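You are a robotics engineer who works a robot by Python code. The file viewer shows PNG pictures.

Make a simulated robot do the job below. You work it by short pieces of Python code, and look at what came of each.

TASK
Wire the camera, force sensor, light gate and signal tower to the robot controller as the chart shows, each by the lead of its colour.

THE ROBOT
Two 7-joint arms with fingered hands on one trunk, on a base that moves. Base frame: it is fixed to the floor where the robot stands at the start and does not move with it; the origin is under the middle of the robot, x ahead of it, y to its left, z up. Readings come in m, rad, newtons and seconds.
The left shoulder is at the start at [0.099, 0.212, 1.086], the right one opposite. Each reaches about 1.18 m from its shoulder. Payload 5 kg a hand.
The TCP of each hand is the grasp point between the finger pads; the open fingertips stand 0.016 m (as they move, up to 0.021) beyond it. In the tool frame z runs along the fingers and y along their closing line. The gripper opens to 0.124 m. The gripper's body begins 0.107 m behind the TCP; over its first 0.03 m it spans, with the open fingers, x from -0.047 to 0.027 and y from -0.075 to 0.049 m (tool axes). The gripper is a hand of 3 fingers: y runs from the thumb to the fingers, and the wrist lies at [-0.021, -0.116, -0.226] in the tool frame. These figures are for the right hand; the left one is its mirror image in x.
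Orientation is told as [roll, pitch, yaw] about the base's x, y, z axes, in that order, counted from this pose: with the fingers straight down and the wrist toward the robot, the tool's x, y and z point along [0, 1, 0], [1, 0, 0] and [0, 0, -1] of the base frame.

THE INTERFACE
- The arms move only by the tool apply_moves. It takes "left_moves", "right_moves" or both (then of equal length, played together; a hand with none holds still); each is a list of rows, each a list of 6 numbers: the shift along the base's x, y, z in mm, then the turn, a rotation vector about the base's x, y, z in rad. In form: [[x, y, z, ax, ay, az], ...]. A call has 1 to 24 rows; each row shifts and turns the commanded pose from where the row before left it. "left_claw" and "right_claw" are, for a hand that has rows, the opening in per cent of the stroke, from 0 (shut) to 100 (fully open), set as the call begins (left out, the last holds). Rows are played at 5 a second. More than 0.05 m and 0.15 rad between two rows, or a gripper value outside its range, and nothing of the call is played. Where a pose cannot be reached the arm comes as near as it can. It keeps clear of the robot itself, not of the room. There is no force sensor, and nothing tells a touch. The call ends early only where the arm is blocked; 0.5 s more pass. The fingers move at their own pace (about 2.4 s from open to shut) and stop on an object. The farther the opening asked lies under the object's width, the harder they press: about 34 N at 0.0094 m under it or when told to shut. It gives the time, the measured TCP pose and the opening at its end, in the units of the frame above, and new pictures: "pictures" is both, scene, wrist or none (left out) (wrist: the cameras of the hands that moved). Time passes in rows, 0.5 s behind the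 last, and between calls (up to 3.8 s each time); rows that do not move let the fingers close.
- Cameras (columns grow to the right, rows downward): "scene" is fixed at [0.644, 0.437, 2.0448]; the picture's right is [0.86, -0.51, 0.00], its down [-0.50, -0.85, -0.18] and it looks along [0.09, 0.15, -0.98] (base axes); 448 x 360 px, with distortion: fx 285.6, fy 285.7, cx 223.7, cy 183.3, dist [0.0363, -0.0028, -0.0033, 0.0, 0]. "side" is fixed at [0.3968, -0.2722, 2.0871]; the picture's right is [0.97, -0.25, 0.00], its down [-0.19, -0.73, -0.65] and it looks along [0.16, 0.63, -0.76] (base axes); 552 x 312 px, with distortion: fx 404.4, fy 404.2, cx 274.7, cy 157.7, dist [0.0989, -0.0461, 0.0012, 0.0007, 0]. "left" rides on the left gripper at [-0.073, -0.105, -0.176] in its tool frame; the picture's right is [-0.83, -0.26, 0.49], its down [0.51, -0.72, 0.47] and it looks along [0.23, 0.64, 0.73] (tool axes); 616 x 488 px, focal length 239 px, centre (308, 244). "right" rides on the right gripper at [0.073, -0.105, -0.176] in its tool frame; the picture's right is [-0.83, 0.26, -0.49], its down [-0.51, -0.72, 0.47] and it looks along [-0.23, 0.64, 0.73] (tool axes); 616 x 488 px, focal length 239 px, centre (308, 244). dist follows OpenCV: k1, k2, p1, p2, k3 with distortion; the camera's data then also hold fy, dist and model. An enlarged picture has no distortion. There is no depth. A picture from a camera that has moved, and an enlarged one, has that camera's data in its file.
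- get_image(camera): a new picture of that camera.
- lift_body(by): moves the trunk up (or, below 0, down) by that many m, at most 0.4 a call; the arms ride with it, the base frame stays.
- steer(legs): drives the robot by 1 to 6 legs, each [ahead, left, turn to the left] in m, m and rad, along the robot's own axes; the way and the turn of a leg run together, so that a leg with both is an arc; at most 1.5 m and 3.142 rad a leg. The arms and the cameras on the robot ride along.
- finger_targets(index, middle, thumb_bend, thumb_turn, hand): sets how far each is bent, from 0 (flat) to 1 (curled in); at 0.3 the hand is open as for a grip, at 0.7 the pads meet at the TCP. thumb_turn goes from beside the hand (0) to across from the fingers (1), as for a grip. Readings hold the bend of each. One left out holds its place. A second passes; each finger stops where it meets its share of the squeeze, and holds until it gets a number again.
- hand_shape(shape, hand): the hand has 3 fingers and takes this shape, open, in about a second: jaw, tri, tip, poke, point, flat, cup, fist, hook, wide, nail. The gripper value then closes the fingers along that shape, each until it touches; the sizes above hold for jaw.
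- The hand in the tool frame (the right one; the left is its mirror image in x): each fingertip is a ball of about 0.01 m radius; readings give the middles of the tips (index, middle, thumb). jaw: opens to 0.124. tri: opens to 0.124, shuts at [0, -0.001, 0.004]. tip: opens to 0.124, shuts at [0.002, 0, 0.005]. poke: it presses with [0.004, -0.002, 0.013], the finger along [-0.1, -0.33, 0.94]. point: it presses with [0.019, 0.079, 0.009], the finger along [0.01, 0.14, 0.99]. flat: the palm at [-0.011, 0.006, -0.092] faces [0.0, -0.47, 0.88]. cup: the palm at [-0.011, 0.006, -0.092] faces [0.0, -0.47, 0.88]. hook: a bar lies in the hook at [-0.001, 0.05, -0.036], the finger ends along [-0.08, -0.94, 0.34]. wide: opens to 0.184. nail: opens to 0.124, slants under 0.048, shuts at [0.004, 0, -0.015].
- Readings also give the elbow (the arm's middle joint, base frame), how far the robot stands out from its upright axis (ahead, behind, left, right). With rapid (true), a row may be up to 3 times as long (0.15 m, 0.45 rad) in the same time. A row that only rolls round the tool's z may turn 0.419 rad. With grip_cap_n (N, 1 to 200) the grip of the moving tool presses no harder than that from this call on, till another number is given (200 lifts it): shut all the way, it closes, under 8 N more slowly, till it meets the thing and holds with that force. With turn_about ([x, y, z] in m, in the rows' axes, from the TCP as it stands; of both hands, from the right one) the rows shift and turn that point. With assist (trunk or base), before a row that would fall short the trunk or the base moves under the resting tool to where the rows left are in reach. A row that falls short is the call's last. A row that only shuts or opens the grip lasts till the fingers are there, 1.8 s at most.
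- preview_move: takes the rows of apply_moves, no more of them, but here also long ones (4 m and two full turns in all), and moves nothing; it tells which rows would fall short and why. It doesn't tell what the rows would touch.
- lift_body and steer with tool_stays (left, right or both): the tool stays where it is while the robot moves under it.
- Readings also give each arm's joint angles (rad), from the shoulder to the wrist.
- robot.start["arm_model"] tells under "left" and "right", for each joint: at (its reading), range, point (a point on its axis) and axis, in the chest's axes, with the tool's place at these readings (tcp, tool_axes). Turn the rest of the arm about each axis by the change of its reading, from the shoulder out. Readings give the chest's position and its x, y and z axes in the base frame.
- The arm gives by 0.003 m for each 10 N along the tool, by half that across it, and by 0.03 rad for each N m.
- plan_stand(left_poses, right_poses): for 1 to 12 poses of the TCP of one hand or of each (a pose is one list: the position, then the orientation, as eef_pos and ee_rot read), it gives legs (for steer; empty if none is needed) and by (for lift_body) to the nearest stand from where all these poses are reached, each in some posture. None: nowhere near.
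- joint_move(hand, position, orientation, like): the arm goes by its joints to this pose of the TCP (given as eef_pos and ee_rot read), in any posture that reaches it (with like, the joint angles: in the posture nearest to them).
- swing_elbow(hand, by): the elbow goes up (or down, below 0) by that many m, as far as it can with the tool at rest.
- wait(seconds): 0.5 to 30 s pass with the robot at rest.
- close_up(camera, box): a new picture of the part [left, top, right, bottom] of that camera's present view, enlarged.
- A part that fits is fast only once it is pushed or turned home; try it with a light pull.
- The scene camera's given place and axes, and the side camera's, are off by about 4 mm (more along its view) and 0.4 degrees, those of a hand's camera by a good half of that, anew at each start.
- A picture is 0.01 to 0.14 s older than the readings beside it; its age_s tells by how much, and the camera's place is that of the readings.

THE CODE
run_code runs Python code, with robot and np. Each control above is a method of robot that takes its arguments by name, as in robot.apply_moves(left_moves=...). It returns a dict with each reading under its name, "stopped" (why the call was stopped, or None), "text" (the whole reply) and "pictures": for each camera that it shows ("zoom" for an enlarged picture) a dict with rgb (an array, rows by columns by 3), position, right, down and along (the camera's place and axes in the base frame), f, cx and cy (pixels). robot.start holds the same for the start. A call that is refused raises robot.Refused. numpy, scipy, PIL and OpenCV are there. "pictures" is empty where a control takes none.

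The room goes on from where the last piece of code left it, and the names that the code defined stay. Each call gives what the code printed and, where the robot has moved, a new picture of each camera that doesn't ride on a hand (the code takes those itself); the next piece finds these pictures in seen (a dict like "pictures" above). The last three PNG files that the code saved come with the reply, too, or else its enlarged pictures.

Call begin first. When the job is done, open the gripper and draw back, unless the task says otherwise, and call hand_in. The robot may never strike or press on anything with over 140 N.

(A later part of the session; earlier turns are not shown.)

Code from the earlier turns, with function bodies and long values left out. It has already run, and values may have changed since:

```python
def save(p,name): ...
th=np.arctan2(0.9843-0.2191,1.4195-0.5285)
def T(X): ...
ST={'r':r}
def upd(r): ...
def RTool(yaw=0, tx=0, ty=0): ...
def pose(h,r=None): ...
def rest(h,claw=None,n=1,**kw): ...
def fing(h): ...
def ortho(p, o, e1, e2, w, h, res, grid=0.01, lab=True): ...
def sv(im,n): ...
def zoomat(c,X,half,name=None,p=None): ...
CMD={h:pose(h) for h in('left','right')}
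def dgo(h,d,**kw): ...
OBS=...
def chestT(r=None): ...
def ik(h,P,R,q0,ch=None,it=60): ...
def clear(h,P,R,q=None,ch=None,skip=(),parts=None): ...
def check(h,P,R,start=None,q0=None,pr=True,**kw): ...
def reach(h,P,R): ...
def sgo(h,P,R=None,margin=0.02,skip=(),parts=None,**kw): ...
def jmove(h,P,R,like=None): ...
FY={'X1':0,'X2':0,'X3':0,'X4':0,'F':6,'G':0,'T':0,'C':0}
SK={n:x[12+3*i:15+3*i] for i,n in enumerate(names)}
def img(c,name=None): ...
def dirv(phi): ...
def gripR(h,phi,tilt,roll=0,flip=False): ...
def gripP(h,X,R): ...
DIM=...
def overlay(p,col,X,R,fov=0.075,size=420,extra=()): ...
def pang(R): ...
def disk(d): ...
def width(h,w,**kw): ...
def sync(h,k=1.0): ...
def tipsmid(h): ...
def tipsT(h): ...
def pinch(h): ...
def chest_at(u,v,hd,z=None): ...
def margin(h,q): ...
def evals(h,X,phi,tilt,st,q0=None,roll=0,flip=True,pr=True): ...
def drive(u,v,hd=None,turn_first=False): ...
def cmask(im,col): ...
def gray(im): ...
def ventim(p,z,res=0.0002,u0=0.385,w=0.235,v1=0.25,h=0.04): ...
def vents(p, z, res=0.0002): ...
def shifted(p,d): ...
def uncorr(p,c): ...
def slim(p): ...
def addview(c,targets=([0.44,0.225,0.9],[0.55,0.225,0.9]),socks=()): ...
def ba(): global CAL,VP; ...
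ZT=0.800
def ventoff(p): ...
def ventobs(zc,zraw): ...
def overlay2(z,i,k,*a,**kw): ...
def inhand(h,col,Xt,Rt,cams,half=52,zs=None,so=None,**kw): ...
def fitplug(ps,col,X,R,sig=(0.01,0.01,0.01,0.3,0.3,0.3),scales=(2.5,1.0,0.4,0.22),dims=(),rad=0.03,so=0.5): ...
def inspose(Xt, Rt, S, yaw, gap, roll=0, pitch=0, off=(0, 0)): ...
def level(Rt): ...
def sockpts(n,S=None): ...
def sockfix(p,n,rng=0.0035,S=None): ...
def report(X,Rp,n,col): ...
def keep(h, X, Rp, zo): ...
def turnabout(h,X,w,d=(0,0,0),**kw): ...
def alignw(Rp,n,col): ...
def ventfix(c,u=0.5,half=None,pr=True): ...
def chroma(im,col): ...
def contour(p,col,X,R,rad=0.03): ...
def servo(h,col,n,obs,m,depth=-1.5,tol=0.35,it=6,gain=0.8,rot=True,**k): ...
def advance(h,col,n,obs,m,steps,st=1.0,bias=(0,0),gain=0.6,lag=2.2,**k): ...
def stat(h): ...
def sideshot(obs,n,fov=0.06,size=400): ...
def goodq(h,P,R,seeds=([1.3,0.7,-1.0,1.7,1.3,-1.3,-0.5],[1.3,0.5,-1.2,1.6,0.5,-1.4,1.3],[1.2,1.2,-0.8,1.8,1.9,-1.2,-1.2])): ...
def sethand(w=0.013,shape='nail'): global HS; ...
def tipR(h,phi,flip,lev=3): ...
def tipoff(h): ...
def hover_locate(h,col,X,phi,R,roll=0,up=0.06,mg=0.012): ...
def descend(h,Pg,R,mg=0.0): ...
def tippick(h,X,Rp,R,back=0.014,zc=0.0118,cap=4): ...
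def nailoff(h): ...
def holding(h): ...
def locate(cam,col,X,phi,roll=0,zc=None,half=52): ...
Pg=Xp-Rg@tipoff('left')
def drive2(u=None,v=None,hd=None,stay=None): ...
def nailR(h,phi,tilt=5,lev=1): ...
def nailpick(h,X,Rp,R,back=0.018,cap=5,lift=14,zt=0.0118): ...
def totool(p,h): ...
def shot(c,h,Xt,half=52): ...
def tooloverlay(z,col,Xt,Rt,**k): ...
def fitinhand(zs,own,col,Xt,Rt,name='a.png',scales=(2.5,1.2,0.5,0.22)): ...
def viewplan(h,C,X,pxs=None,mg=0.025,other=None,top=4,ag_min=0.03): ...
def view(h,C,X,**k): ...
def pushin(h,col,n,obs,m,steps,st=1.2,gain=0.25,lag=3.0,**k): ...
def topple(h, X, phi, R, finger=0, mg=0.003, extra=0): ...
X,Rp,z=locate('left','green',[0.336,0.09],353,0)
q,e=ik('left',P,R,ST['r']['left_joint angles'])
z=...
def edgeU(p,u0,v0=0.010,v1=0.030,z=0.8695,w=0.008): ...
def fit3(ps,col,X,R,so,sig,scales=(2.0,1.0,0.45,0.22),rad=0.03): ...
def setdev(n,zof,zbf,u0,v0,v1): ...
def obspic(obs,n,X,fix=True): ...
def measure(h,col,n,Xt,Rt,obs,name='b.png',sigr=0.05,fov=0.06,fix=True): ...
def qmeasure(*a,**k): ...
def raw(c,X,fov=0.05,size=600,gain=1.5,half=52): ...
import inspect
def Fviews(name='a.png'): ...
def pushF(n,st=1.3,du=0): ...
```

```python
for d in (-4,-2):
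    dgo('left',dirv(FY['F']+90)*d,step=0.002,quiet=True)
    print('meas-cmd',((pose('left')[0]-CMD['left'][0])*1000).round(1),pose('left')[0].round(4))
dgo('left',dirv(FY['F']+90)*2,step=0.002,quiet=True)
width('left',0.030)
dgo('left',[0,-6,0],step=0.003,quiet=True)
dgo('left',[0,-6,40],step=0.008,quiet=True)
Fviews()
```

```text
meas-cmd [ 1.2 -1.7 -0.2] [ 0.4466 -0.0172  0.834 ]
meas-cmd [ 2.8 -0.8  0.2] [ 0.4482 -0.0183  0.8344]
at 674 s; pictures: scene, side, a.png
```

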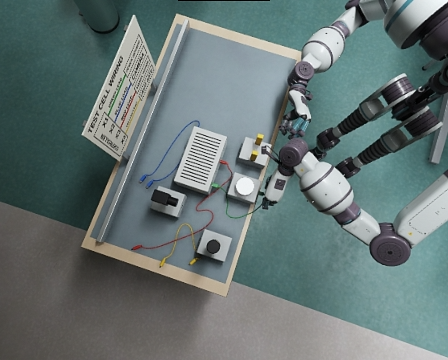

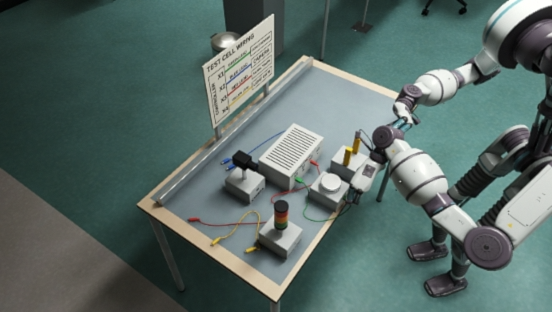

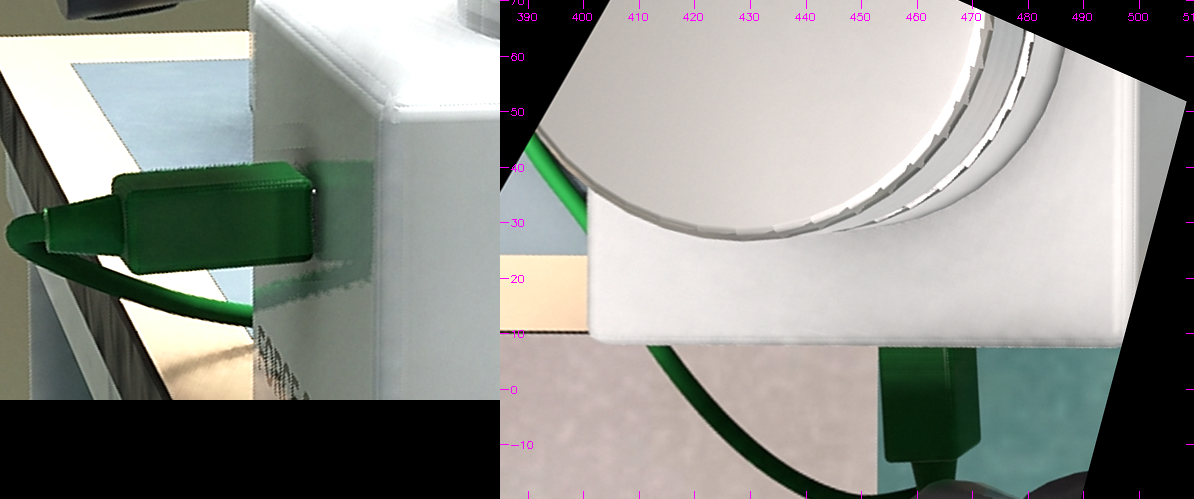

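```python
sv(raw('right',SK['F']+[0,-0.003,0],fov=0.035,size=900,gain=1.8),'a.png')
print(DIM)
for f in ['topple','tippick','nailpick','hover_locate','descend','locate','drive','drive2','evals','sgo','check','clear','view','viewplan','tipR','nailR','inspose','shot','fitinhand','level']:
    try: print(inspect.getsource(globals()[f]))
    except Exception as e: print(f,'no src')
print(OBS)
```

```text
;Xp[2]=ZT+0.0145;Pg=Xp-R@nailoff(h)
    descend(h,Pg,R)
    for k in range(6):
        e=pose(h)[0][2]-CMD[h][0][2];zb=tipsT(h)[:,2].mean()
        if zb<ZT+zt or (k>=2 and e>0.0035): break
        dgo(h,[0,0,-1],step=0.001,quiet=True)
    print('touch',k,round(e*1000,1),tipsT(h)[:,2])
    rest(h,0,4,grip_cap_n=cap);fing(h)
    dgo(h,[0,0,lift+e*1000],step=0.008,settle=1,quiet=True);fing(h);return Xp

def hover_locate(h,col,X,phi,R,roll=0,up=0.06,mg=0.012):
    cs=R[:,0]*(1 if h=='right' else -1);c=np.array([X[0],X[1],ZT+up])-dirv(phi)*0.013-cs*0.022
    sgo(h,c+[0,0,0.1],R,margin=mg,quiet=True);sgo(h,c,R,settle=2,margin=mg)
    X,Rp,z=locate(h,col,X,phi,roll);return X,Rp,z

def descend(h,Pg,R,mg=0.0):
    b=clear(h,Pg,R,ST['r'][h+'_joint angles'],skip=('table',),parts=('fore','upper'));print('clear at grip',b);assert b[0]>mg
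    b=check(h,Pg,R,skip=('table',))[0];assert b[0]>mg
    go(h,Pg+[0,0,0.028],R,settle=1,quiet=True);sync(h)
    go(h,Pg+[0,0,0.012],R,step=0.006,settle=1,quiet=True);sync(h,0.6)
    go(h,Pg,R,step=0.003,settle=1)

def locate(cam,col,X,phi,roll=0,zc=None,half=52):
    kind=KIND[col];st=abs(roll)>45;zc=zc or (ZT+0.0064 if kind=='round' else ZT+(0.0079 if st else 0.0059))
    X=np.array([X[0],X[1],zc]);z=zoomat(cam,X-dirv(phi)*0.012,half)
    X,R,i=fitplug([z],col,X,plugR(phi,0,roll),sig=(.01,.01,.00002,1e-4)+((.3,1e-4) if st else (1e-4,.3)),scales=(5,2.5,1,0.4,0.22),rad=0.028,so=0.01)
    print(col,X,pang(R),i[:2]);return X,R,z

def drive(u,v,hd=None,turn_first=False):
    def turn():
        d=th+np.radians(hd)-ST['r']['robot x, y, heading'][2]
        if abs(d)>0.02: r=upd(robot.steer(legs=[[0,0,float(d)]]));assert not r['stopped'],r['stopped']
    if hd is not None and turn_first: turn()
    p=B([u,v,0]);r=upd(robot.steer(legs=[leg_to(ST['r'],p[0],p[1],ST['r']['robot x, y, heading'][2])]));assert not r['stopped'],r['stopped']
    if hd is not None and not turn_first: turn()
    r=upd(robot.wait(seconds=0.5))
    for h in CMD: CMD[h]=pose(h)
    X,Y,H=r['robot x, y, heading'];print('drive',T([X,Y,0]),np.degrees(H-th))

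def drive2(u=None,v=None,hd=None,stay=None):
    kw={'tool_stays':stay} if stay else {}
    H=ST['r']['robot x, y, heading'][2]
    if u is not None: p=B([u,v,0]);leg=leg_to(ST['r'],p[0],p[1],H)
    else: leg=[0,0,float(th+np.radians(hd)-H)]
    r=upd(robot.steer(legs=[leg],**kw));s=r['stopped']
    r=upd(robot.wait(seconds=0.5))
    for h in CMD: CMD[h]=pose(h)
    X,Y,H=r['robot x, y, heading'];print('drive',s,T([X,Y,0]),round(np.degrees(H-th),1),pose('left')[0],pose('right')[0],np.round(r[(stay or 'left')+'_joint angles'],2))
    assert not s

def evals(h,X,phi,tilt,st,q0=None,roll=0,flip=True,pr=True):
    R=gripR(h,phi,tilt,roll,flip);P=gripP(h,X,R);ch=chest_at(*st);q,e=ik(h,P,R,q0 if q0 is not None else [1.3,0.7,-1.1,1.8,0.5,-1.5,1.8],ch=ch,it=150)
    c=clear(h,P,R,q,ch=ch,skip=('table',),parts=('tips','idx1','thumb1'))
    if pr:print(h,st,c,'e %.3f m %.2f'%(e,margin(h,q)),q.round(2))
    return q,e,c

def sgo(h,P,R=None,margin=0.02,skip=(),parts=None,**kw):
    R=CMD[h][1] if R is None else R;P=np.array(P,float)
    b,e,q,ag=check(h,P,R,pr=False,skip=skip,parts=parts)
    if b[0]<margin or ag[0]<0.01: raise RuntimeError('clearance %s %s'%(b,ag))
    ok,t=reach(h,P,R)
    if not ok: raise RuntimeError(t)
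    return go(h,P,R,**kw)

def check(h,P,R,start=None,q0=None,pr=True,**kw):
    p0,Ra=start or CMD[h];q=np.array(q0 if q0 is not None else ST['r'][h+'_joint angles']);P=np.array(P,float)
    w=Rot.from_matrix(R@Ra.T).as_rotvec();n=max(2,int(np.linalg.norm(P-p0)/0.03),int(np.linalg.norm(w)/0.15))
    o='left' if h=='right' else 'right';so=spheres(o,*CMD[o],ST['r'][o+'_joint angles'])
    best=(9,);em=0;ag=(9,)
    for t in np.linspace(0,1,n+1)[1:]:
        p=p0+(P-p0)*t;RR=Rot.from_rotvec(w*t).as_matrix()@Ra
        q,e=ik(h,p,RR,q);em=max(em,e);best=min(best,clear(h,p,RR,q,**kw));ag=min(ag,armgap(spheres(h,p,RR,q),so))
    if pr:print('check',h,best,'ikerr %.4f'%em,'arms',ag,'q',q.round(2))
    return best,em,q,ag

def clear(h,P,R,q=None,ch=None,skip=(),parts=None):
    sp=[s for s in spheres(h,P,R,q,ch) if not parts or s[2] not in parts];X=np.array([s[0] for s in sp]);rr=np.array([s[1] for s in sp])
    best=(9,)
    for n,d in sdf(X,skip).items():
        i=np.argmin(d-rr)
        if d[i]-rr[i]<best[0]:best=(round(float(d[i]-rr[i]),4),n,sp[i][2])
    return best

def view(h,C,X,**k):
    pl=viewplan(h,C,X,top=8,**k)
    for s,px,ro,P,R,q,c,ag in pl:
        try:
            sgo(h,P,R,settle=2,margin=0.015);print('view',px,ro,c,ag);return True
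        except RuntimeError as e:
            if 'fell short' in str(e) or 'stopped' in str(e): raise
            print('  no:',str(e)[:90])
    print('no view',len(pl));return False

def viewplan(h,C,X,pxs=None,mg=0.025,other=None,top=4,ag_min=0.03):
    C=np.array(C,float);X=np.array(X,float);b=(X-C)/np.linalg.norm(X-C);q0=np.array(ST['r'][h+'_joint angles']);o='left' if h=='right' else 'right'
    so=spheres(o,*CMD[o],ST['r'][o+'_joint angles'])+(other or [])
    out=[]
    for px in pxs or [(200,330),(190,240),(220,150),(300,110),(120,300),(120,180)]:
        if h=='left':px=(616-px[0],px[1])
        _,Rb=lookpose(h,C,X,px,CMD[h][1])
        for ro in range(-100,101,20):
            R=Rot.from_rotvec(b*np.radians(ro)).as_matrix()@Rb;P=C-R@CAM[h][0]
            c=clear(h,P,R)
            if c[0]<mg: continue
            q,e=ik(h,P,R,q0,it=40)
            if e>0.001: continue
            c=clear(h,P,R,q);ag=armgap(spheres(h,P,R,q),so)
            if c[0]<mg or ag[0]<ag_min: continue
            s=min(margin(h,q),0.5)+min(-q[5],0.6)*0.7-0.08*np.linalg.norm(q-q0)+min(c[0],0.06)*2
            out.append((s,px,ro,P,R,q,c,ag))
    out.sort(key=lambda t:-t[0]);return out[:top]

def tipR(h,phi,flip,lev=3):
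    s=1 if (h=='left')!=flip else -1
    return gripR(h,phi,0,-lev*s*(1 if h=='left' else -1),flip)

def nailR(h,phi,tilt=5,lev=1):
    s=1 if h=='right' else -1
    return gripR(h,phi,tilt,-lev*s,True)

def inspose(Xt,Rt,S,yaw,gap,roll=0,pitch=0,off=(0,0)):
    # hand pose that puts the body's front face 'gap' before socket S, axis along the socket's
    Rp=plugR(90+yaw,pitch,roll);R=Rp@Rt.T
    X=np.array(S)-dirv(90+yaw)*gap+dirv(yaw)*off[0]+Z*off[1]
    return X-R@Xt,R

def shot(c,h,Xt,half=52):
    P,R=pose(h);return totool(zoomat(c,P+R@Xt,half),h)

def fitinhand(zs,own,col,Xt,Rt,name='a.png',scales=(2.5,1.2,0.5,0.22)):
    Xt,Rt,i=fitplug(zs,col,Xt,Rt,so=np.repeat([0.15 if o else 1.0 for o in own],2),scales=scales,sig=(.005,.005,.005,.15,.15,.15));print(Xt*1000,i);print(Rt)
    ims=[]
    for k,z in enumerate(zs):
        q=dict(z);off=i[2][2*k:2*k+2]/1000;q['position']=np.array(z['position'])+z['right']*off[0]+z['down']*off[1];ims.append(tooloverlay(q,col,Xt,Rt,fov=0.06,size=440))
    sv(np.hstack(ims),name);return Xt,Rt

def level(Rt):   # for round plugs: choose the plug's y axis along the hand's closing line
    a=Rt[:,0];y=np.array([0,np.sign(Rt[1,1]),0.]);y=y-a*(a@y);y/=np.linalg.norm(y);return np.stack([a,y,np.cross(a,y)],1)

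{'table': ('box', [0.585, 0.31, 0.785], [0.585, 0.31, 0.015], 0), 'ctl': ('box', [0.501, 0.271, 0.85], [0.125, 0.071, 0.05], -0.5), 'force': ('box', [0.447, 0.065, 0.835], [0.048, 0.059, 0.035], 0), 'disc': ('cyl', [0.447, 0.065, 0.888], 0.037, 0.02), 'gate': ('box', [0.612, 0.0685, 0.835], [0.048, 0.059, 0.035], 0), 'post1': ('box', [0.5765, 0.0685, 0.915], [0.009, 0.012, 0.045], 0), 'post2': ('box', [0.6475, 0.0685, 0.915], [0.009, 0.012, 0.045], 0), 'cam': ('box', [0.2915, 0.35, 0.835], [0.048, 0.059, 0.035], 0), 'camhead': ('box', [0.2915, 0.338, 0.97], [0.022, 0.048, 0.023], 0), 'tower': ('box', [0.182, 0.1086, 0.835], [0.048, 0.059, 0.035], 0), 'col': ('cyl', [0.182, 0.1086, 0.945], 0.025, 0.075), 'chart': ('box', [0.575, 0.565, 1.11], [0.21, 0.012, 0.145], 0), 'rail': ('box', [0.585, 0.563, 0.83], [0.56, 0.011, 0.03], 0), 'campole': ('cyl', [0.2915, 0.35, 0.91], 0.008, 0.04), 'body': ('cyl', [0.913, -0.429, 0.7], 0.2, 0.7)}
at 674 s; pictures: a.png
```

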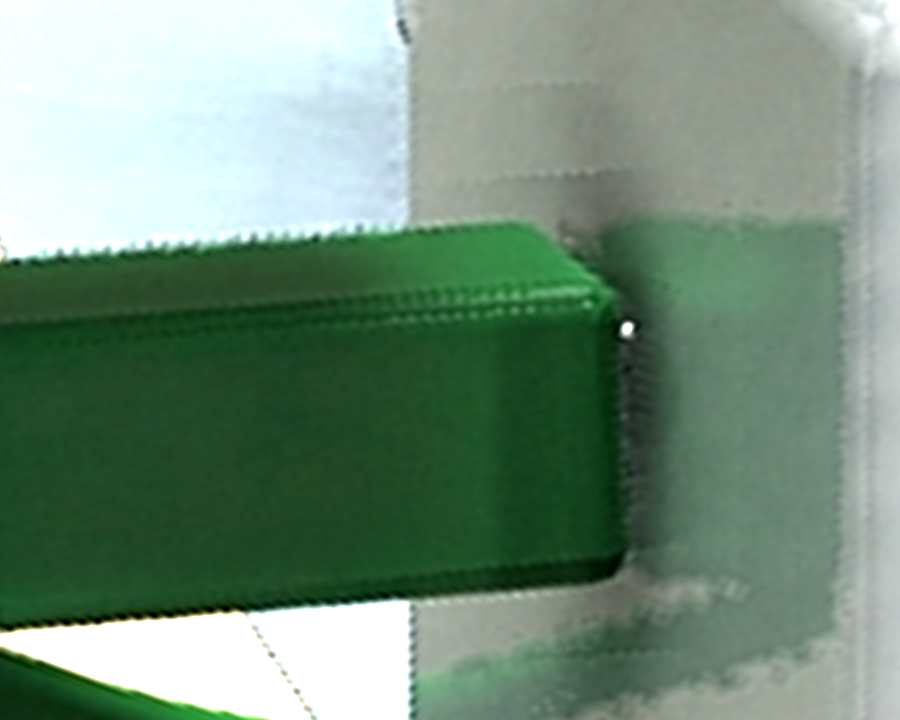

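```python
print(DIM)
a=ortho(zoomat('scene',[0.4,0.4,0.8],75),[0.15,0.6,0.805],[1,0,0],[0,-1,0],0.6,0.4,0.0006,grid=0.05)
sv(a,'a.png')
```

```text
{'round': {'L': 0.026, 'D': 0.0128, 'pin': 0.009, 'pd': 0.006, 'rl': 0.01, 'r0': 0.009, 'r1': 0.0053}, 'flat': {'L': 0.0253, 'W': 0.0153, 'H': 0.0117, 'pin': 0.013, 'pw': 0.012, 'ph': 0.008, 'rl': 0.01, 'r0': 0.009, 'r1': 0.0056}}
at 674 s; pictures: a.png
```

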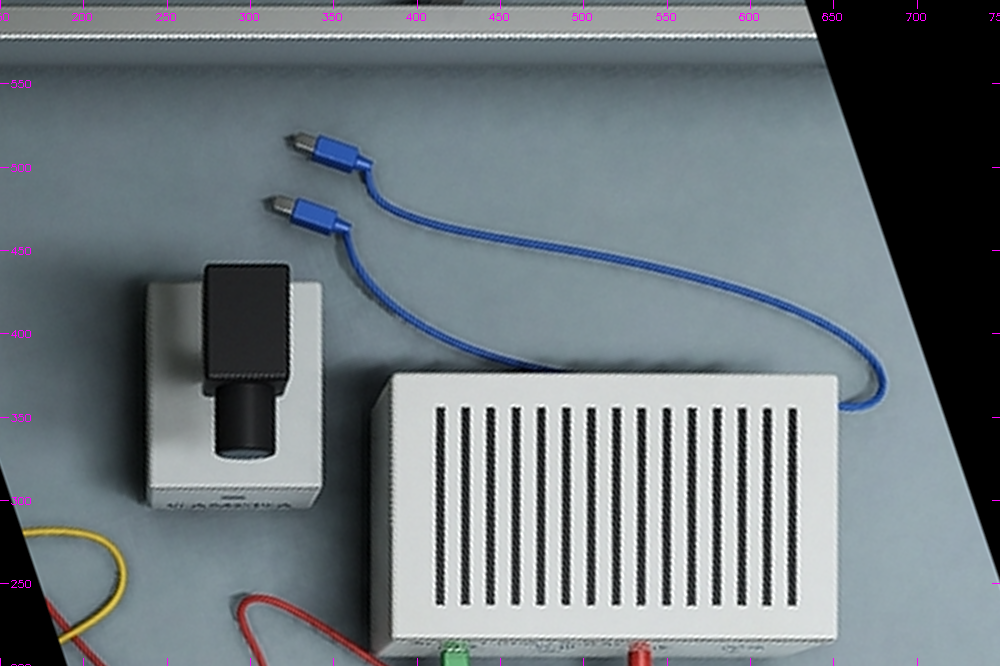

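```python
dgo('left',[0,-20,100],step=0.02,quiet=True)
print(chestT(),ST['r'].keys())
print({k:ST['r'][k] for k in ST['r'] if 'out' in k or 'trunk' in k or 'body' in k})
body=OBS.pop('body')
sethand(0.024,'tip')
B1=np.array([0.332,0.469,0.8077]);B2=np.array([0.346,0.507,0.8077])
res=[]
for nm,X in (('B1',B1),('B2',B2)):
  for h in ('left','right'):
    for flip in (True,False):
        row=[]
        for tilt in (-40,-30,-20,-10,0,10,20,30,40):
            best=None
            for roll in (-10,0,10):
                R=gripR(h,161,tilt,roll,flip);Xp=X-dirv(161)*0.013;Xp[2]=0.813;P=Xp-R@tipoff(h)
                c=clear(h,P,R,skip=('table',))
                if best is None or c>best[0]:best=(c,roll)
            row.append('%d:%.0f/%s/%d'%(tilt,best[0][0]*1000,best[0][1],best[1]))
        print(nm,h,flip,' '.join(row))
OBS['body']=body
sv(np.zeros((8,8,3),np.uint8),'a.png')
```

```text
(array([ 0.9012, -0.4155,  1.3461]), array([[-0.7172, -0.6683, -0.1978],
       [ 0.6442, -0.744 ,  0.1777],
       [-0.2659,  0.    ,  0.964 ]])) dict_keys(['stopped', 'text', 'clock', 'left_eef_pos', 'left_ee_rot', 'left_gripper_width', 'left_shape', 'left_bend', 'left_fingertips', 'left_joint angles', 'left_elbow', 'right_eef_pos', 'right_ee_rot', 'right_gripper_width', 'right_shape', 'right_bend', 'right_fingertips', 'right_joint angles', 'right_elbow', "left joints allow a turn about the tool's z of", 'trunk travel left (down, up)', 'robot x, y, heading', 'stands out', 'chest position', 'chest axes', 'pictures'])
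{"left joints allow a turn about the tool's z of": [2.094, -0.524], 'trunk travel left (down, up)': [-0.524, 0.039], 'stands out': [0.657, 0.26, 0.477, 0.545]}
B1 left True -40:10/rail/0 -30:8/cam/0 -20:-2/chart/10 -10:-33/chart/10 0:-29/chart/-10 10:-18/chart/-10 20:-8/chart/-10 30:-6/cam/-10 40:-3/cam/-10
B1 left False -40:3/rail/10 -30:14/rail/10 -20:13/cam/10 -10:11/camhead/10 0:6/camhead/10 10:5/cam/10 20:5/cam/10 30:8/cam/10 40:4/ctl/10
B1 right True -40:8/cam/0 -30:14/cam/10 -20:11/camhead/10 -10:8/camhead/10 0:8/camhead/10 10:6/cam/10 20:5/cam/10 30:7/cam/10 40:7/cam/10
B1 right False -40:10/cam/0 -30:7/rail/10 -20:-0/cam/-10 -10:-8/chart/-10 0:-34/chart/-10 10:-31/chart/-10 20:-19/chart/-10 30:-9/chart/-10 40:-3/cam/-10
B2 left True -40:-9/rail/-10 -30:-3/rail/-10 -20:-7/rail/0 -10:-20/chart/10 0:-21/chart/10 10:-22/chart/10 20:-33/chart/10 30:-34/chart/10 40:-32/chart/-10
B2 left False -40:-9/rail/-10 -30:-11/rail/0 -20:-10/rail/0 -10:-8/rail/0 0:-6/rail/0 10:-3/rail/0 20:-1/rail/0 30:1/rail/0 40:-2/rail/10
B2 right True -40:-8/rail/-10 -30:-6/rail/-10 -20:-10/rail/0 -10:-8/rail/0 0:-5/rail/0 10:-3/rail/0 20:-0/rail/0 30:6/camhead/-10 40:4/rail/0
B2 right False -40:-8/rail/-10 -30:-10/chart/-10 -20:-8/rail/0 -10:-12/chart/0 0:-21/chart/10 10:-20/chart/10 20:-24/chart/10 30:-34/chart/10 40:-33/chart/10
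at 676 s; pictures: scene, side, a.png
```

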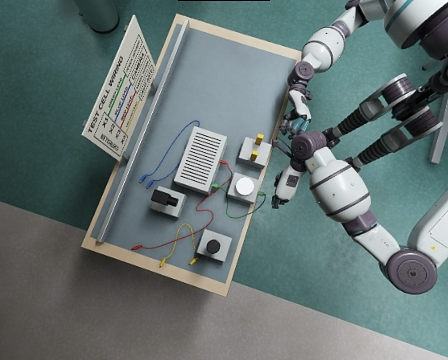

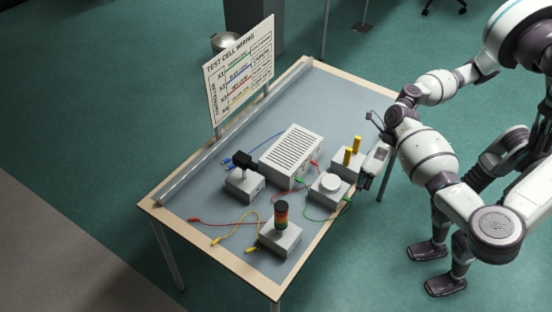

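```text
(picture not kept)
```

```python
def base():
    X,Y,H=ST['r']['robot x, y, heading'];return T([X,Y,0]),np.degrees(H-th)
def setbody():
    b,hd=base();OBS['body']=('cyl',[b[0],b[1],0.7],0.2,0.7)
def parkpose(h,ahead=0.45,lat=0.27,z=1.13,dyaw=0):
    b,hd=base();s=1 if h=='left' else -1
    P=b+dirv(hd)*ahead+dirv(hd+90)*lat*s;P[2]=z
    return P,RTool(hd-90+dyaw)
sethand(0.03,'nail')
for h in ('left','right'):
    print(h,np.round(ST['r'][h+'_joint angles'],2),pose(h)[0])
    P,R=parkpose(h);print(P);check(h,P,R);print(reach(h,P,R)[0],goodq(h,P,R))
sv(np.zeros((8,8,3),np.uint8),'a.png')
```

```text
left [ 1.53  0.49 -1.59  2.07  0.7  -2.01  2.35] [ 0.4474 -0.0479  0.9742]
[ 0.3977 -0.3273  1.13  ]
check left (0.0593, 'body', 'upper') ikerr 0.0443 arms (0.122, 'fore', 'idx2') q [ 0.63  0.92 -0.07  2.5   0.93 -1.9   0.82]
False (array([ 1.4761,  1.4342, -1.1277,  2.5033,  1.0653, -1.3804,  1.146 ]), np.float64(0.04924235831757422))
right [-0.25  0.54  0.    2.34  1.93 -0.45 -2.03] [ 0.6626 -0.0199  0.9839]
[0.7599 0.0732 1.13  ]
check right (0.0577, 'body', 'upper') ikerr 0.1263 arms (0.07, 'idx2', 'fore') q [ 0.03  2.56 -0.31  2.5   2.85  0.35 -0.33]
False (array([ 1.3236,  1.4159, -0.9647,  2.5033,  1.0617, -1.415 ,  1.1434]), np.float64(0.05152401898403462))
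at 676 s; pictures: scene, side, a.png
```

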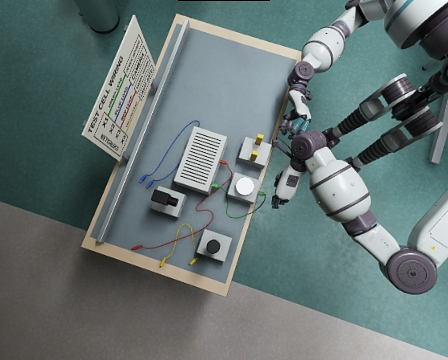

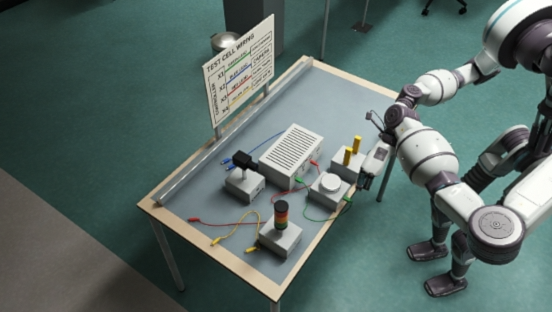

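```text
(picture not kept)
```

```python
a=ortho(img('scene'),[-1.0,1.4,0.0],[1,0,0],[0,-1,0],3.4,3.0,0.004,grid=0.2);sv(a,'a.png')
for h in ('left','right'):
    P,R=parkpose(h,0.62,0.25,1.10);print(P);check(h,P,R);print(reach(h,P,R)[0],goodq(h,P,R))
```

```text
[ 0.285  -0.1984  1.1   ]
check left (0.0336, 'body', 'upper') ikerr 0.0001 arms (0.13, 'fore', 'idx2') q [ 0.77  0.5  -0.15  2.22  0.5  -1.94  0.44]
True (array([ 1.3416,  1.1159, -1.0291,  2.2248,  0.9027, -1.4253,  1.0211]), np.float64(3.499923388672271e-05))
[0.6204 0.1724 1.1   ]
check right (0.0522, 'post2', 'tips') ikerr 0.2224 arms (0.045, 'idx2', 'cam') q [ 2.4   1.17 -2.56  2.34  2.85  0.79 -1.12]
False (array([ 1.3404,  1.1155, -1.0284,  2.23  ,  0.8992, -1.432 ,  1.0307]), np.float64(3.9019826027053595e-05))
at 676 s; pictures: scene, side, a.png
```

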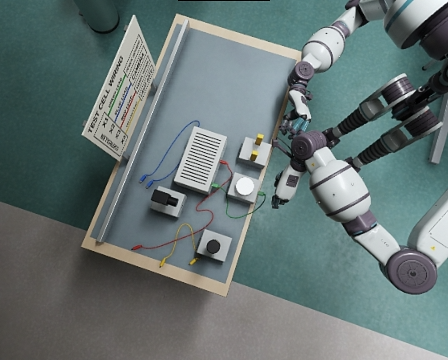

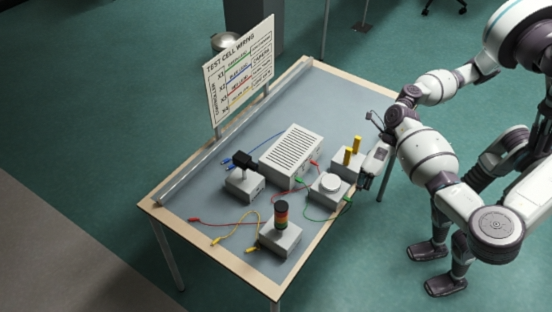

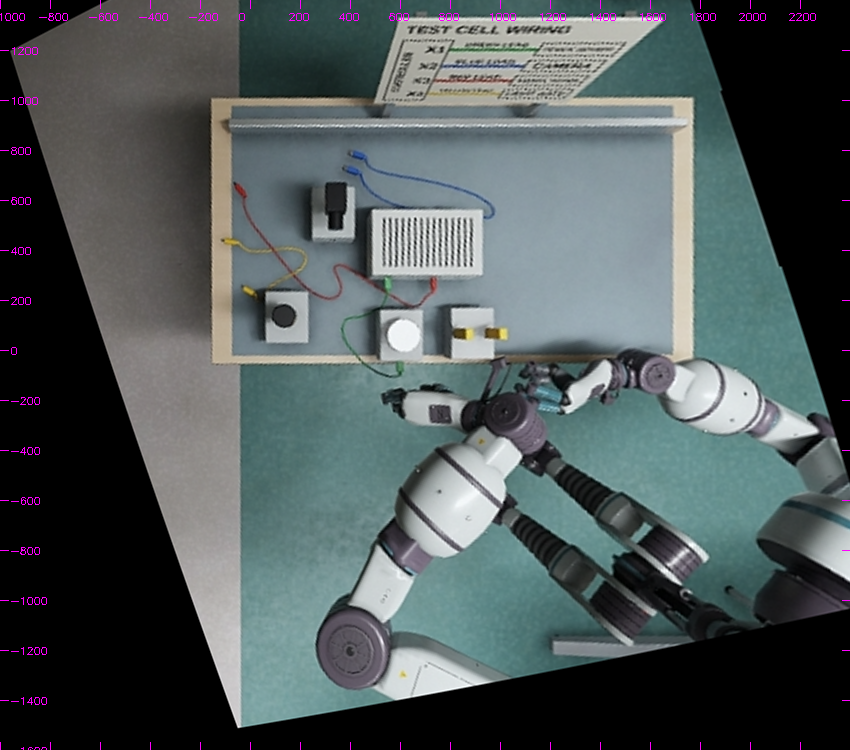

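```python
P,R=parkpose('left',0.62,0.25,1.12)
sgo('left',CMD['left'][0]+[-0.02,-0.03,0.08],quiet=True);sgo('left',P,R)
print(np.round(ST['r']['left_joint angles'],2))
sgo('right',CMD['right'][0]+[0,0.03,0.2])
print(np.round(ST['r']['right_joint angles'],2))
P,R=parkpose('right',0.62,0.27,1.16);q,e=goodq('right',P,R);print(q,e)
jmove('right',P,R,q)
sv(np.zeros((8,8,3),np.uint8),'a.png')
```

```text
left at [ 0.2867 -0.1991  1.1191] err mm [ 1.6 -0.7 -0.9] rot deg [ 0.08 -0.08 -0.06] w 0.0318 q [ 1.99  1.17 -1.73  2.23  1.01 -1.22  1.18]
[ 1.99  1.17 -1.73  2.23  1.01 -1.22  1.18]
Traceback (most recent call last):
  File "code134", line 4, in <module>
    sgo('right',CMD['right'][0]+[0,0.03,0.2])
    ~~~^^^^^^^^^^^^^^^^^^^^^^^^^^^^^^^^^^^^^^
  File "code22", line 19, in sgo
    if not ok: raise RuntimeError(t)
               ^^^^^^^^^^^^^^^^^^^^^
RuntimeError: right hand would fall short: row 4, 5 (row 4: joint 4 at its end (1 is at the shoulder); short by 0.042 m and 0.0 rad; the last pose is in reach with the trunk moved by -0.45 m; with assist the robot looks for a place from which the rows are in reach)
right fingertips at the last pose, as now bent (base frame): [[1.04, 0.646, 1.204], [1.068, 0.69, 1.212], [1.042, 0.68, 1.172]]
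at 679 s; pictures: scene, side
```

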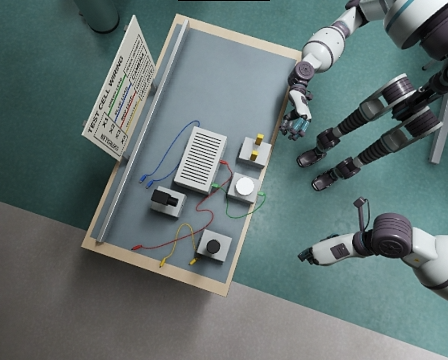

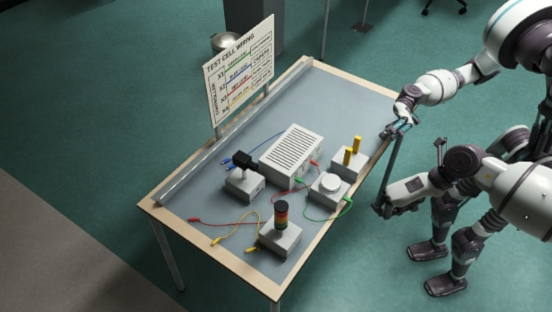

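```python
sgo('right',CMD['right'][0]+[-0.04,0.0,0.08]);sgo('right',CMD['right'][0]+[-0.10,0.08,0.12])
P,R=parkpose('right',0.64,0.25,1.18);q,e=goodq('right',P,R);print(q,e)
jmove('right',P,R,q)
sv(np.zeros((8,8,3),np.uint8),'a.png')
```

```text
right at [ 0.6234 -0.0205  1.064 ] err mm [-1.   0.4 -1.4] rot deg [ 0.05 -0.25 -0.04] w 0.0269 q [-0.06  0.77 -0.14  2.45  1.41 -0.22 -1.34]
right at [0.5258 0.0596 1.1845] err mm [ 1.4  0.6 -0.9] rot deg [-0.05 -0.27  0.16] w 0.0269 q [ 0.42  0.59 -0.13  2.34  1.14 -0.6  -0.88]
[ 1.4593  1.0607 -0.9622  2.168   1.0194 -1.546   0.9678] 5.14884971840086e-05
right jmove None [0.6045 0.186  1.1802] [ 1.42  1.04 -0.92  2.17  1.   -1.57  0.96]
at 686 s; pictures: scene, side, a.png
```

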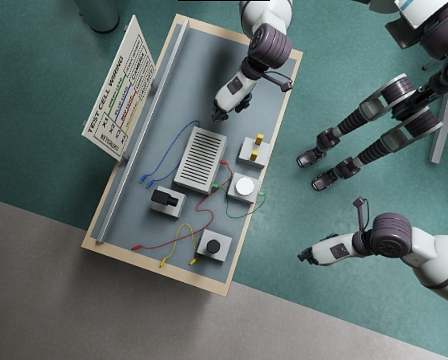

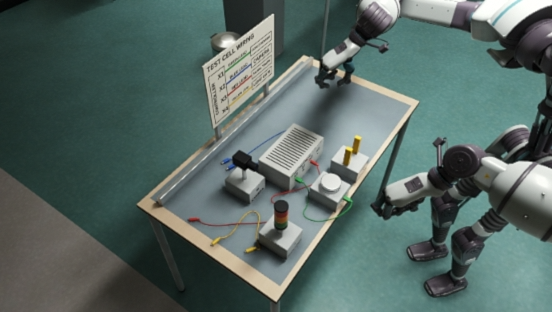

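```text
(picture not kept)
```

```python
OBS.pop('body',None)
sethand(0.023,'nail')
def ev2(h,X,phi,tilt,st,flip=True,roll=0):
    R=gripR(h,phi,tilt,roll,flip);P=gripP(h,X,R);ch=chest_at(*st);best=None
    for s in ([1.3,0.7,-1.1,1.8,0.5,-1.5,1.8],[1.4,0.8,-1.0,1.7,1.3,-1.3,0.3]):
        q,e=ik(h,P,R,s,ch=ch,it=120);c=clear(h,P,R,q,ch=ch,skip=('table',),parts=('tips','idx1','thumb1'))
        k=(e>0.001,-margin(h,q))
        if best is None or k<best[0]:best=(k,q,e,c)
    return '[e%.0f m%.2f c%.0f %s/%s q7 %.1f]'%(best[2]*1000,margin(h,best[1]),best[3][0]*1000,best[3][1],best[3][2],best[1][6])
tg={'Y2':([0.099,0.174,0.81],152),'Y1':([0.2,0.24,0.81],170),'X4':([0.583,0.18,0.845],90),'G':([0.612,-0.012,0.845],90),'R2':([0.073,0.418,0.81],130),'T':([0.1826,0.03,0.845],90)}
for st in [(0.1,-0.43,42),(0.0,-0.43,42),(-0.1,-0.43,45),(-0.2,-0.4,40),(-0.33,-0.26,35)]:
    print(st)
    for n,(X,phi) in tg.items(): print('   ',n,ev2('right',X,phi,6,st))
sv(np.zeros((8,8,3),np.uint8),'a.png')
```

```text
(0.1, -0.43, 42)
    Y2 [e0 m0.18 c2 tower/mid q7 1.4]
    Y1 [e0 m0.27 c-40 col/fore q7 1.1]
    X4 [e0 m0.35 c8 ctl/idx3 q7 1.9]
    G [e0 m0.24 c12 gate/idx2 q7 2.0]
    R2 [e311 m0.01 c-31 col/fore q7 1.6]
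    T [e0 m0.01 c10 tower/idx2 q7 2.8]
(0.0, -0.43, 42)
    Y2 [e0 m0.33 c2 tower/mid q7 1.3]
    Y1 [e0 m0.39 c-40 col/fore q7 1.0]
    X4 [e0 m0.49 c8 ctl/idx3 q7 1.8]
    G [e0 m0.40 c12 gate/idx2 q7 1.8]
    R2 [e229 m0.01 c-74 col/fore q7 1.5]
    T [e0 m0.01 c10 tower/idx2 q7 2.7]
(-0.1, -0.43, 45)
    Y2 [e0 m0.51 c2 tower/mid q7 1.4]
    Y1 [e0 m0.54 c-40 col/fore q7 0.9]
    X4 [e0 m0.61 c8 ctl/idx3 q7 1.7]
    G [e0 m0.55 c12 gate/idx2 q7 1.7]
    R2 [e101 m0.01 c-24 col/fore q7 1.6]
    T [e0 m0.01 c10 tower/idx2 q7 2.4]
(-0.2, -0.4, 40)
    Y2 [e0 m0.60 c2 tower/mid q7 1.2]
    Y1 [e0 m0.57 c-40 col/fore q7 0.7]
    X4 [e0 m0.51 c8 ctl/idx3 q7 1.5]
    G [e0 m0.72 c12 gate/idx2 q7 1.6]
    R2 [e61 m0.01 c18 col/fore q7 1.5]
    T [e0 m0.03 c10 tower/idx2 q7 1.8]
(-0.33, -0.26, 35)
    Y2 [e0 m0.70 c2 tower/mid q7 0.9]
    Y1 [e0 m0.81 c-40 col/fore q7 0.4]
    X4 [e0 m0.62 c8 ctl/idx3 q7 1.3]
    G [e0 m0.95 c12 gate/idx2 q7 1.3]
    R2 [e0 m0.31 c28 col/fore q7 1.4]
    T [e0 m0.25 c10 tower/idx2 q7 1.9]
at 686 s; pictures: a.png
```

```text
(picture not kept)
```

```python
drive(0.8,-0.53,90)
drive(-0.3,-0.53)
drive(-0.29,-0.31,37,turn_first=True)
setbody();print(pose('left')[0],pose('right')[0])
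a=ortho(zoomat('scene',[0.2,0.25,0.8],75),[-0.03,0.5,0.805],[1,0,0],[0,-1,0],0.55,0.5,0.0006,grid=0.05)
sv(a,'a.png')
```

```text
drive [ 0.7988 -0.531   0.    ] 91.81151758206528
drive [-0.3177 -0.5511  0.    ] 93.41579940843158
drive [-0.2844 -0.3163  0.    ] 36.578386131453925
[0.064  0.2545 1.1191] [ 0.3767 -0.1367  1.1796]
at 708 s; pictures: scene, side, a.png
```

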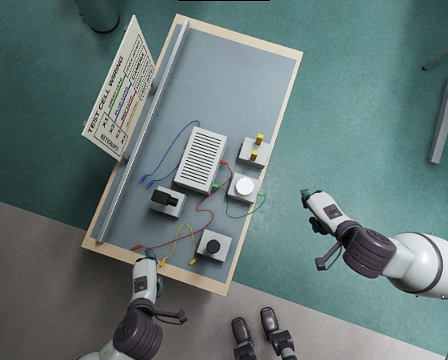

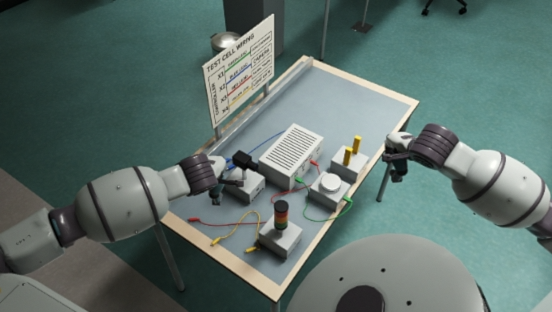

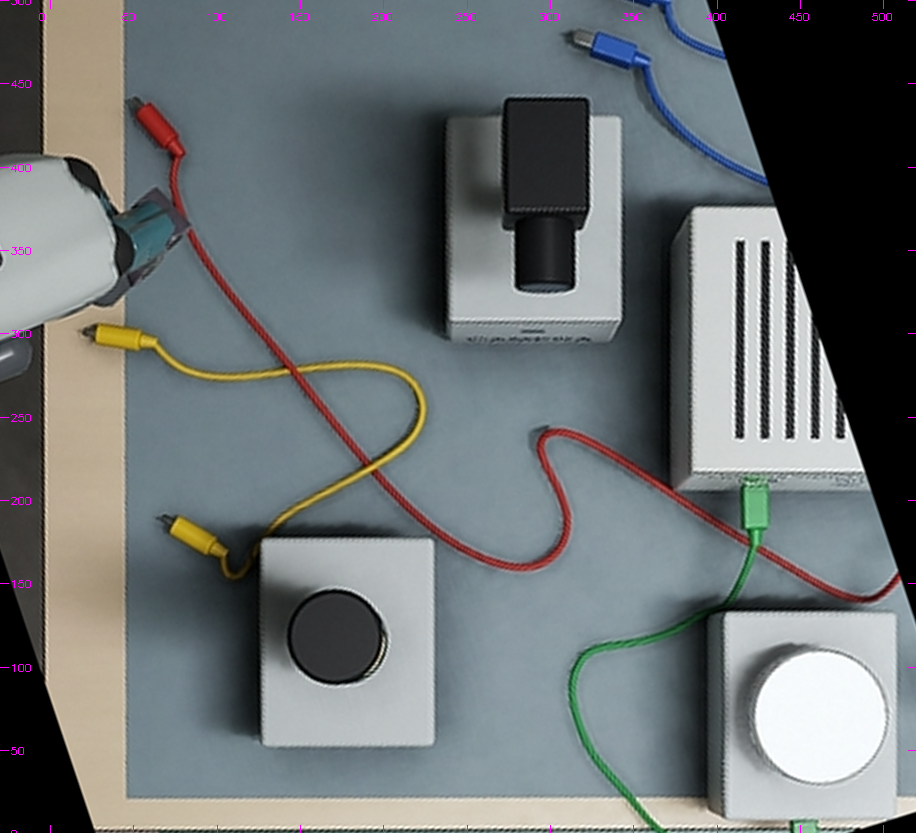

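```python
sgo('left',[-0.10,0.42,1.14],quiet=True)
h='right';WORK='right'
upd(robot.hand_shape(shape='nail',hand=h));width(h,0.023);sethand(0.023,'nail')
Y2=np.array([0.077,0.186,0.8064]);R=nailR(h,149,6)
sgo(h,[0.12,0.0,1.14],R)
X,Rp,z=hover_locate(h,'yellow',Y2,149,R)
sv(overlay(z,'yellow',X,Rp,fov=0.09,size=700),'a.png')
phi=pang(Rp)[0];R=nailR(h,phi,6);Xp=X-dirv(phi)*0.018;Xp[2]=ZT+0.0145;Pg=Xp-R@nailoff(h)
print(clear(h,Pg,R,ST['r'][h+'_joint angles'],skip=('table',)))
```

```text
right at [0.1195 0.0018 1.1392] err mm [-0.5  1.8 -0.8] rot deg [ 0.12 -0.19  0.15] w 0.0212 q [ 1.4   0.66 -1.05  2.38  0.91 -1.61  1.11]
Traceback (most recent call last):
  File "code138", line 6, in <module>
    X,Rp,z=hover_locate(h,'yellow',Y2,149,R)
           ~~~~~~~~~~~~^^^^^^^^^^^^^^^^^^^^^
  File "code83", line 19, in hover_locate
    sgo(h,c+[0,0,0.1],R,margin=mg,quiet=True);sgo(h,c,R,settle=2,margin=mg)
                                              ~~~^^^^^^^^^^^^^^^^^^^^^^^^^^
  File "code22", line 17, in sgo
    if b[0]<margin or ag[0]<0.01: raise RuntimeError('clearance %s %s'%(b,ag))
                                  ^^^^^^^^^^^^^^^^^^^^^^^^^^^^^^^^^^^^^^^^^^^^
RuntimeError: clearance (0.0113, 'tower', 'mid') (0.281, 'cam', 'cam')
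at 718 s; pictures: scene, side
```

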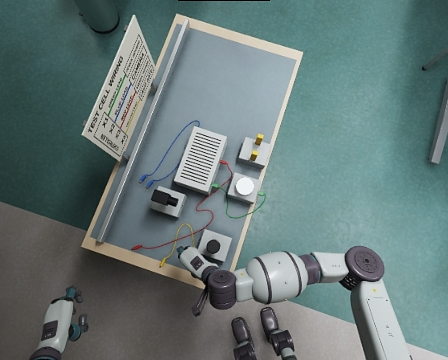

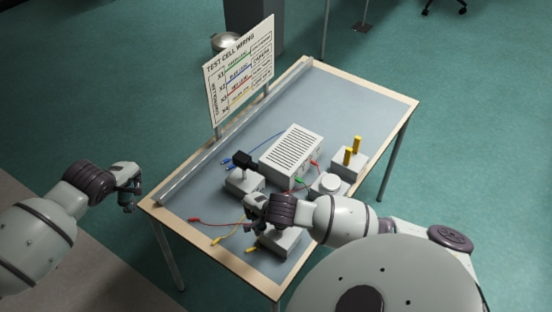

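```python
X,Rp,z=hover_locate(h,'yellow',Y2,149,R,up=0.07,mg=0.01)
sv(overlay(z,'yellow',X,Rp,fov=0.09,size=700),'a.png')
phi=pang(Rp)[0];R=nailR(h,phi,6);Xp=X-dirv(phi)*0.018;Xp[2]=ZT+0.0145;Pg=Xp-R@nailoff(h)
print(clear(h,Pg,R,ST['r'][h+'_joint angles'],skip=('table',)))
```

```text
right at [0.1078 0.1682 0.8669] err mm [ 0.9  0.2 -0.8] rot deg [ 0.25 -0.2   0.15] w 0.0212 q [ 1.16  0.39 -1.36  1.86  0.44 -1.23  1.08]
yellow [0.0786 0.1825 0.8064] [149.1  -0.   -0. ] (231, 0.79)
(0.0077, 'tower', 'mid')
at 721 s; pictures: scene, side, a.png
```

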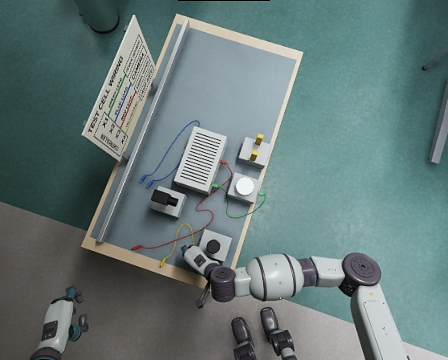

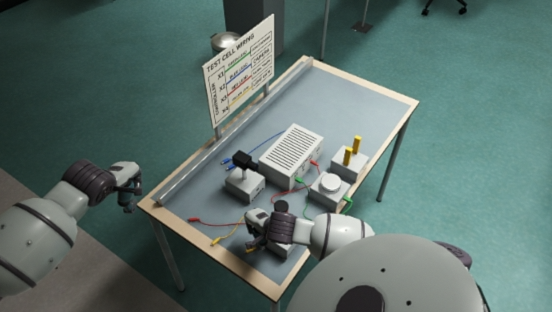

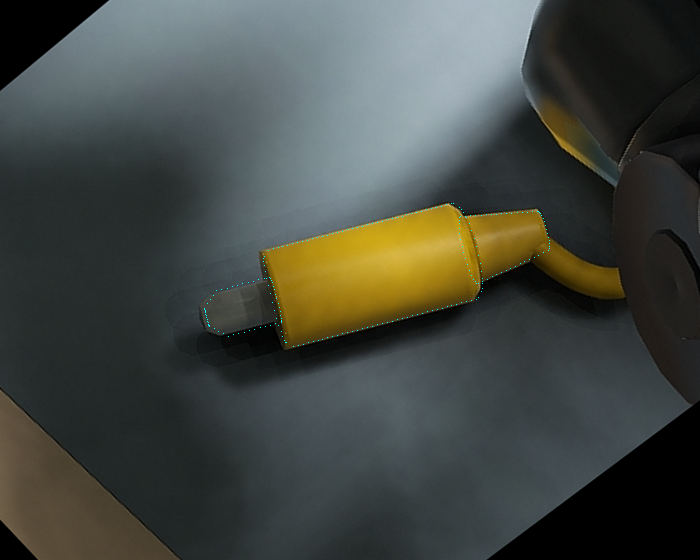

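```python
Xp=nailpick(h,X,Rp,R)
Rg=R.copy();Rp0=Rp.copy()
rest(h,0,3,grip_cap_n=12);fing(h)
Xt=np.array([0.021,-0.003,-0.008]);Rt=level(Rg.T@Rp0)
z0=shot(h,h,Xt)
Xt,Rt=fitinhand([z0],[True],'yellow',Xt,Rt)
sv(raw(h,pose(h)[0]+pose(h)[1]@Xt,fov=0.1,size=600),'b.png')
```

```text
clear at grip (0.0077, 'tower', 'mid')
check right (0.0025, 'tower', 'mid') ikerr 0.0000 arms (0.313, 'cam', 'thumb1') q [ 1.09  0.35 -1.4   1.77  0.35 -1.15  1.09]
right at [0.0948 0.1727 0.8006] err mm [-1.7 -0.   2.1] rot deg [-0.36 -0.1   0.05] w 0.0212 q [ 1.09  0.35 -1.4   1.77  0.35 -1.16  1.09]
touch 5 2.4 [0.8107 0.8118]
nail 0.0052 [0.74, 0.99, 0.5, 1.0] [[0.0064, 0.0111, -0.0146], [-0.0111, -0.0046, -0.0674], [0.0021, -0.015, -0.0166]]
nail 0.0051 [0.74, 0.99, 0.5, 1.0] [[0.0064, 0.0111, -0.0146], [-0.0117, -0.0038, -0.0692], [0.0021, -0.015, -0.0166]]
nail 0.0037 [0.74, 1.0, 0.5, 1.0] [[0.0064, 0.0111, -0.0146], [-0.0118, -0.0027, -0.0696], [0.0027, -0.0144, -0.016]]
[ 19.9895  -2.6276 -10.3742] (108, 0.56, array([-0.,  0.]))
[[ 0.9869 -0.0171  0.1601]
 [-0.0172 -0.9999 -0.0005]
 [ 0.1601 -0.0023 -0.9871]]
at 730 s; pictures: scene, side, a.png, b.png
```

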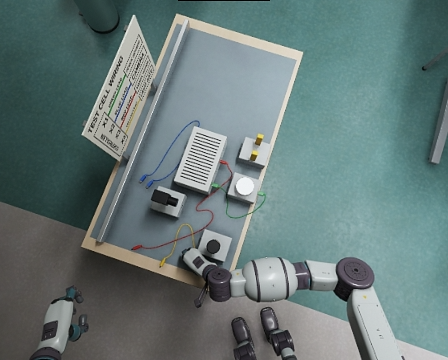

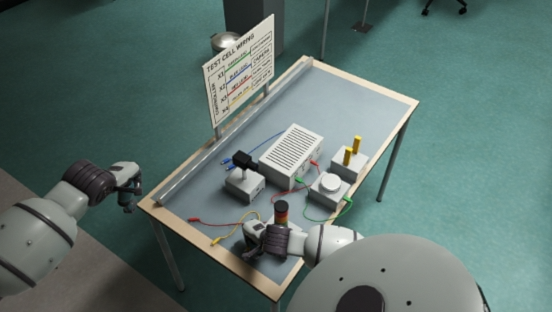

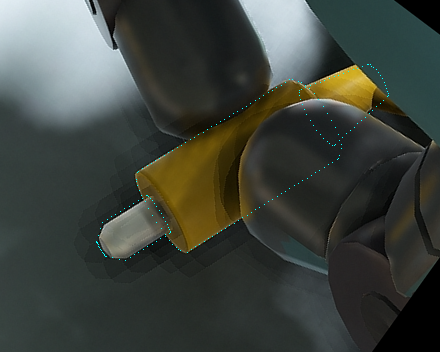

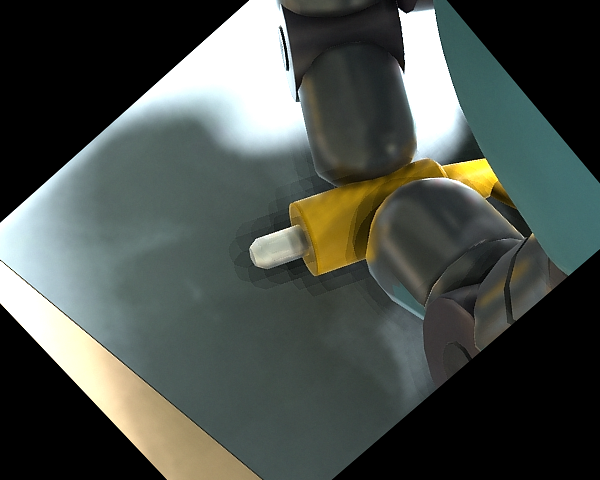

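```python
sethand(0.013,'nail')
sgo(h,CMD[h][0]+[-0.005,0.02,0.06],margin=0.002,quiet=True,step=0.015)
sgo(h,[0.14,0.24,0.90],nailR(h,135,6),margin=0.012,quiet=True,step=0.015)
sgo(h,[0.24,0.21,0.91],nailR(h,110,6),margin=0.012,quiet=True,step=0.015)
sgo(h,[0.34,0.175,0.91],nailR(h,95,6),margin=0.012,quiet=True,step=0.012)
fing(h)
def topview(name='a.png',c=(0.25,0.25),o=(-0.03,0.5),w=0.7,hh=0.55,cam='scene',half=85):
    a=ortho(zoomat(cam,[c[0],c[1],0.8],half),[o[0],o[1],0.805],[1,0,0],[0,-1,0],w,hh,0.0007,grid=0.05);sv(a,name)
topview();save(img('left'),'b.png')
```

```text
nail 0.0038 [0.74, 1.0, 0.5, 1.0] [[0.0064, 0.0111, -0.0146], [-0.012, -0.0034, -0.0717], [0.0027, -0.0144, -0.016]]
at 738 s; pictures: scene, side, a.png, b.png
```

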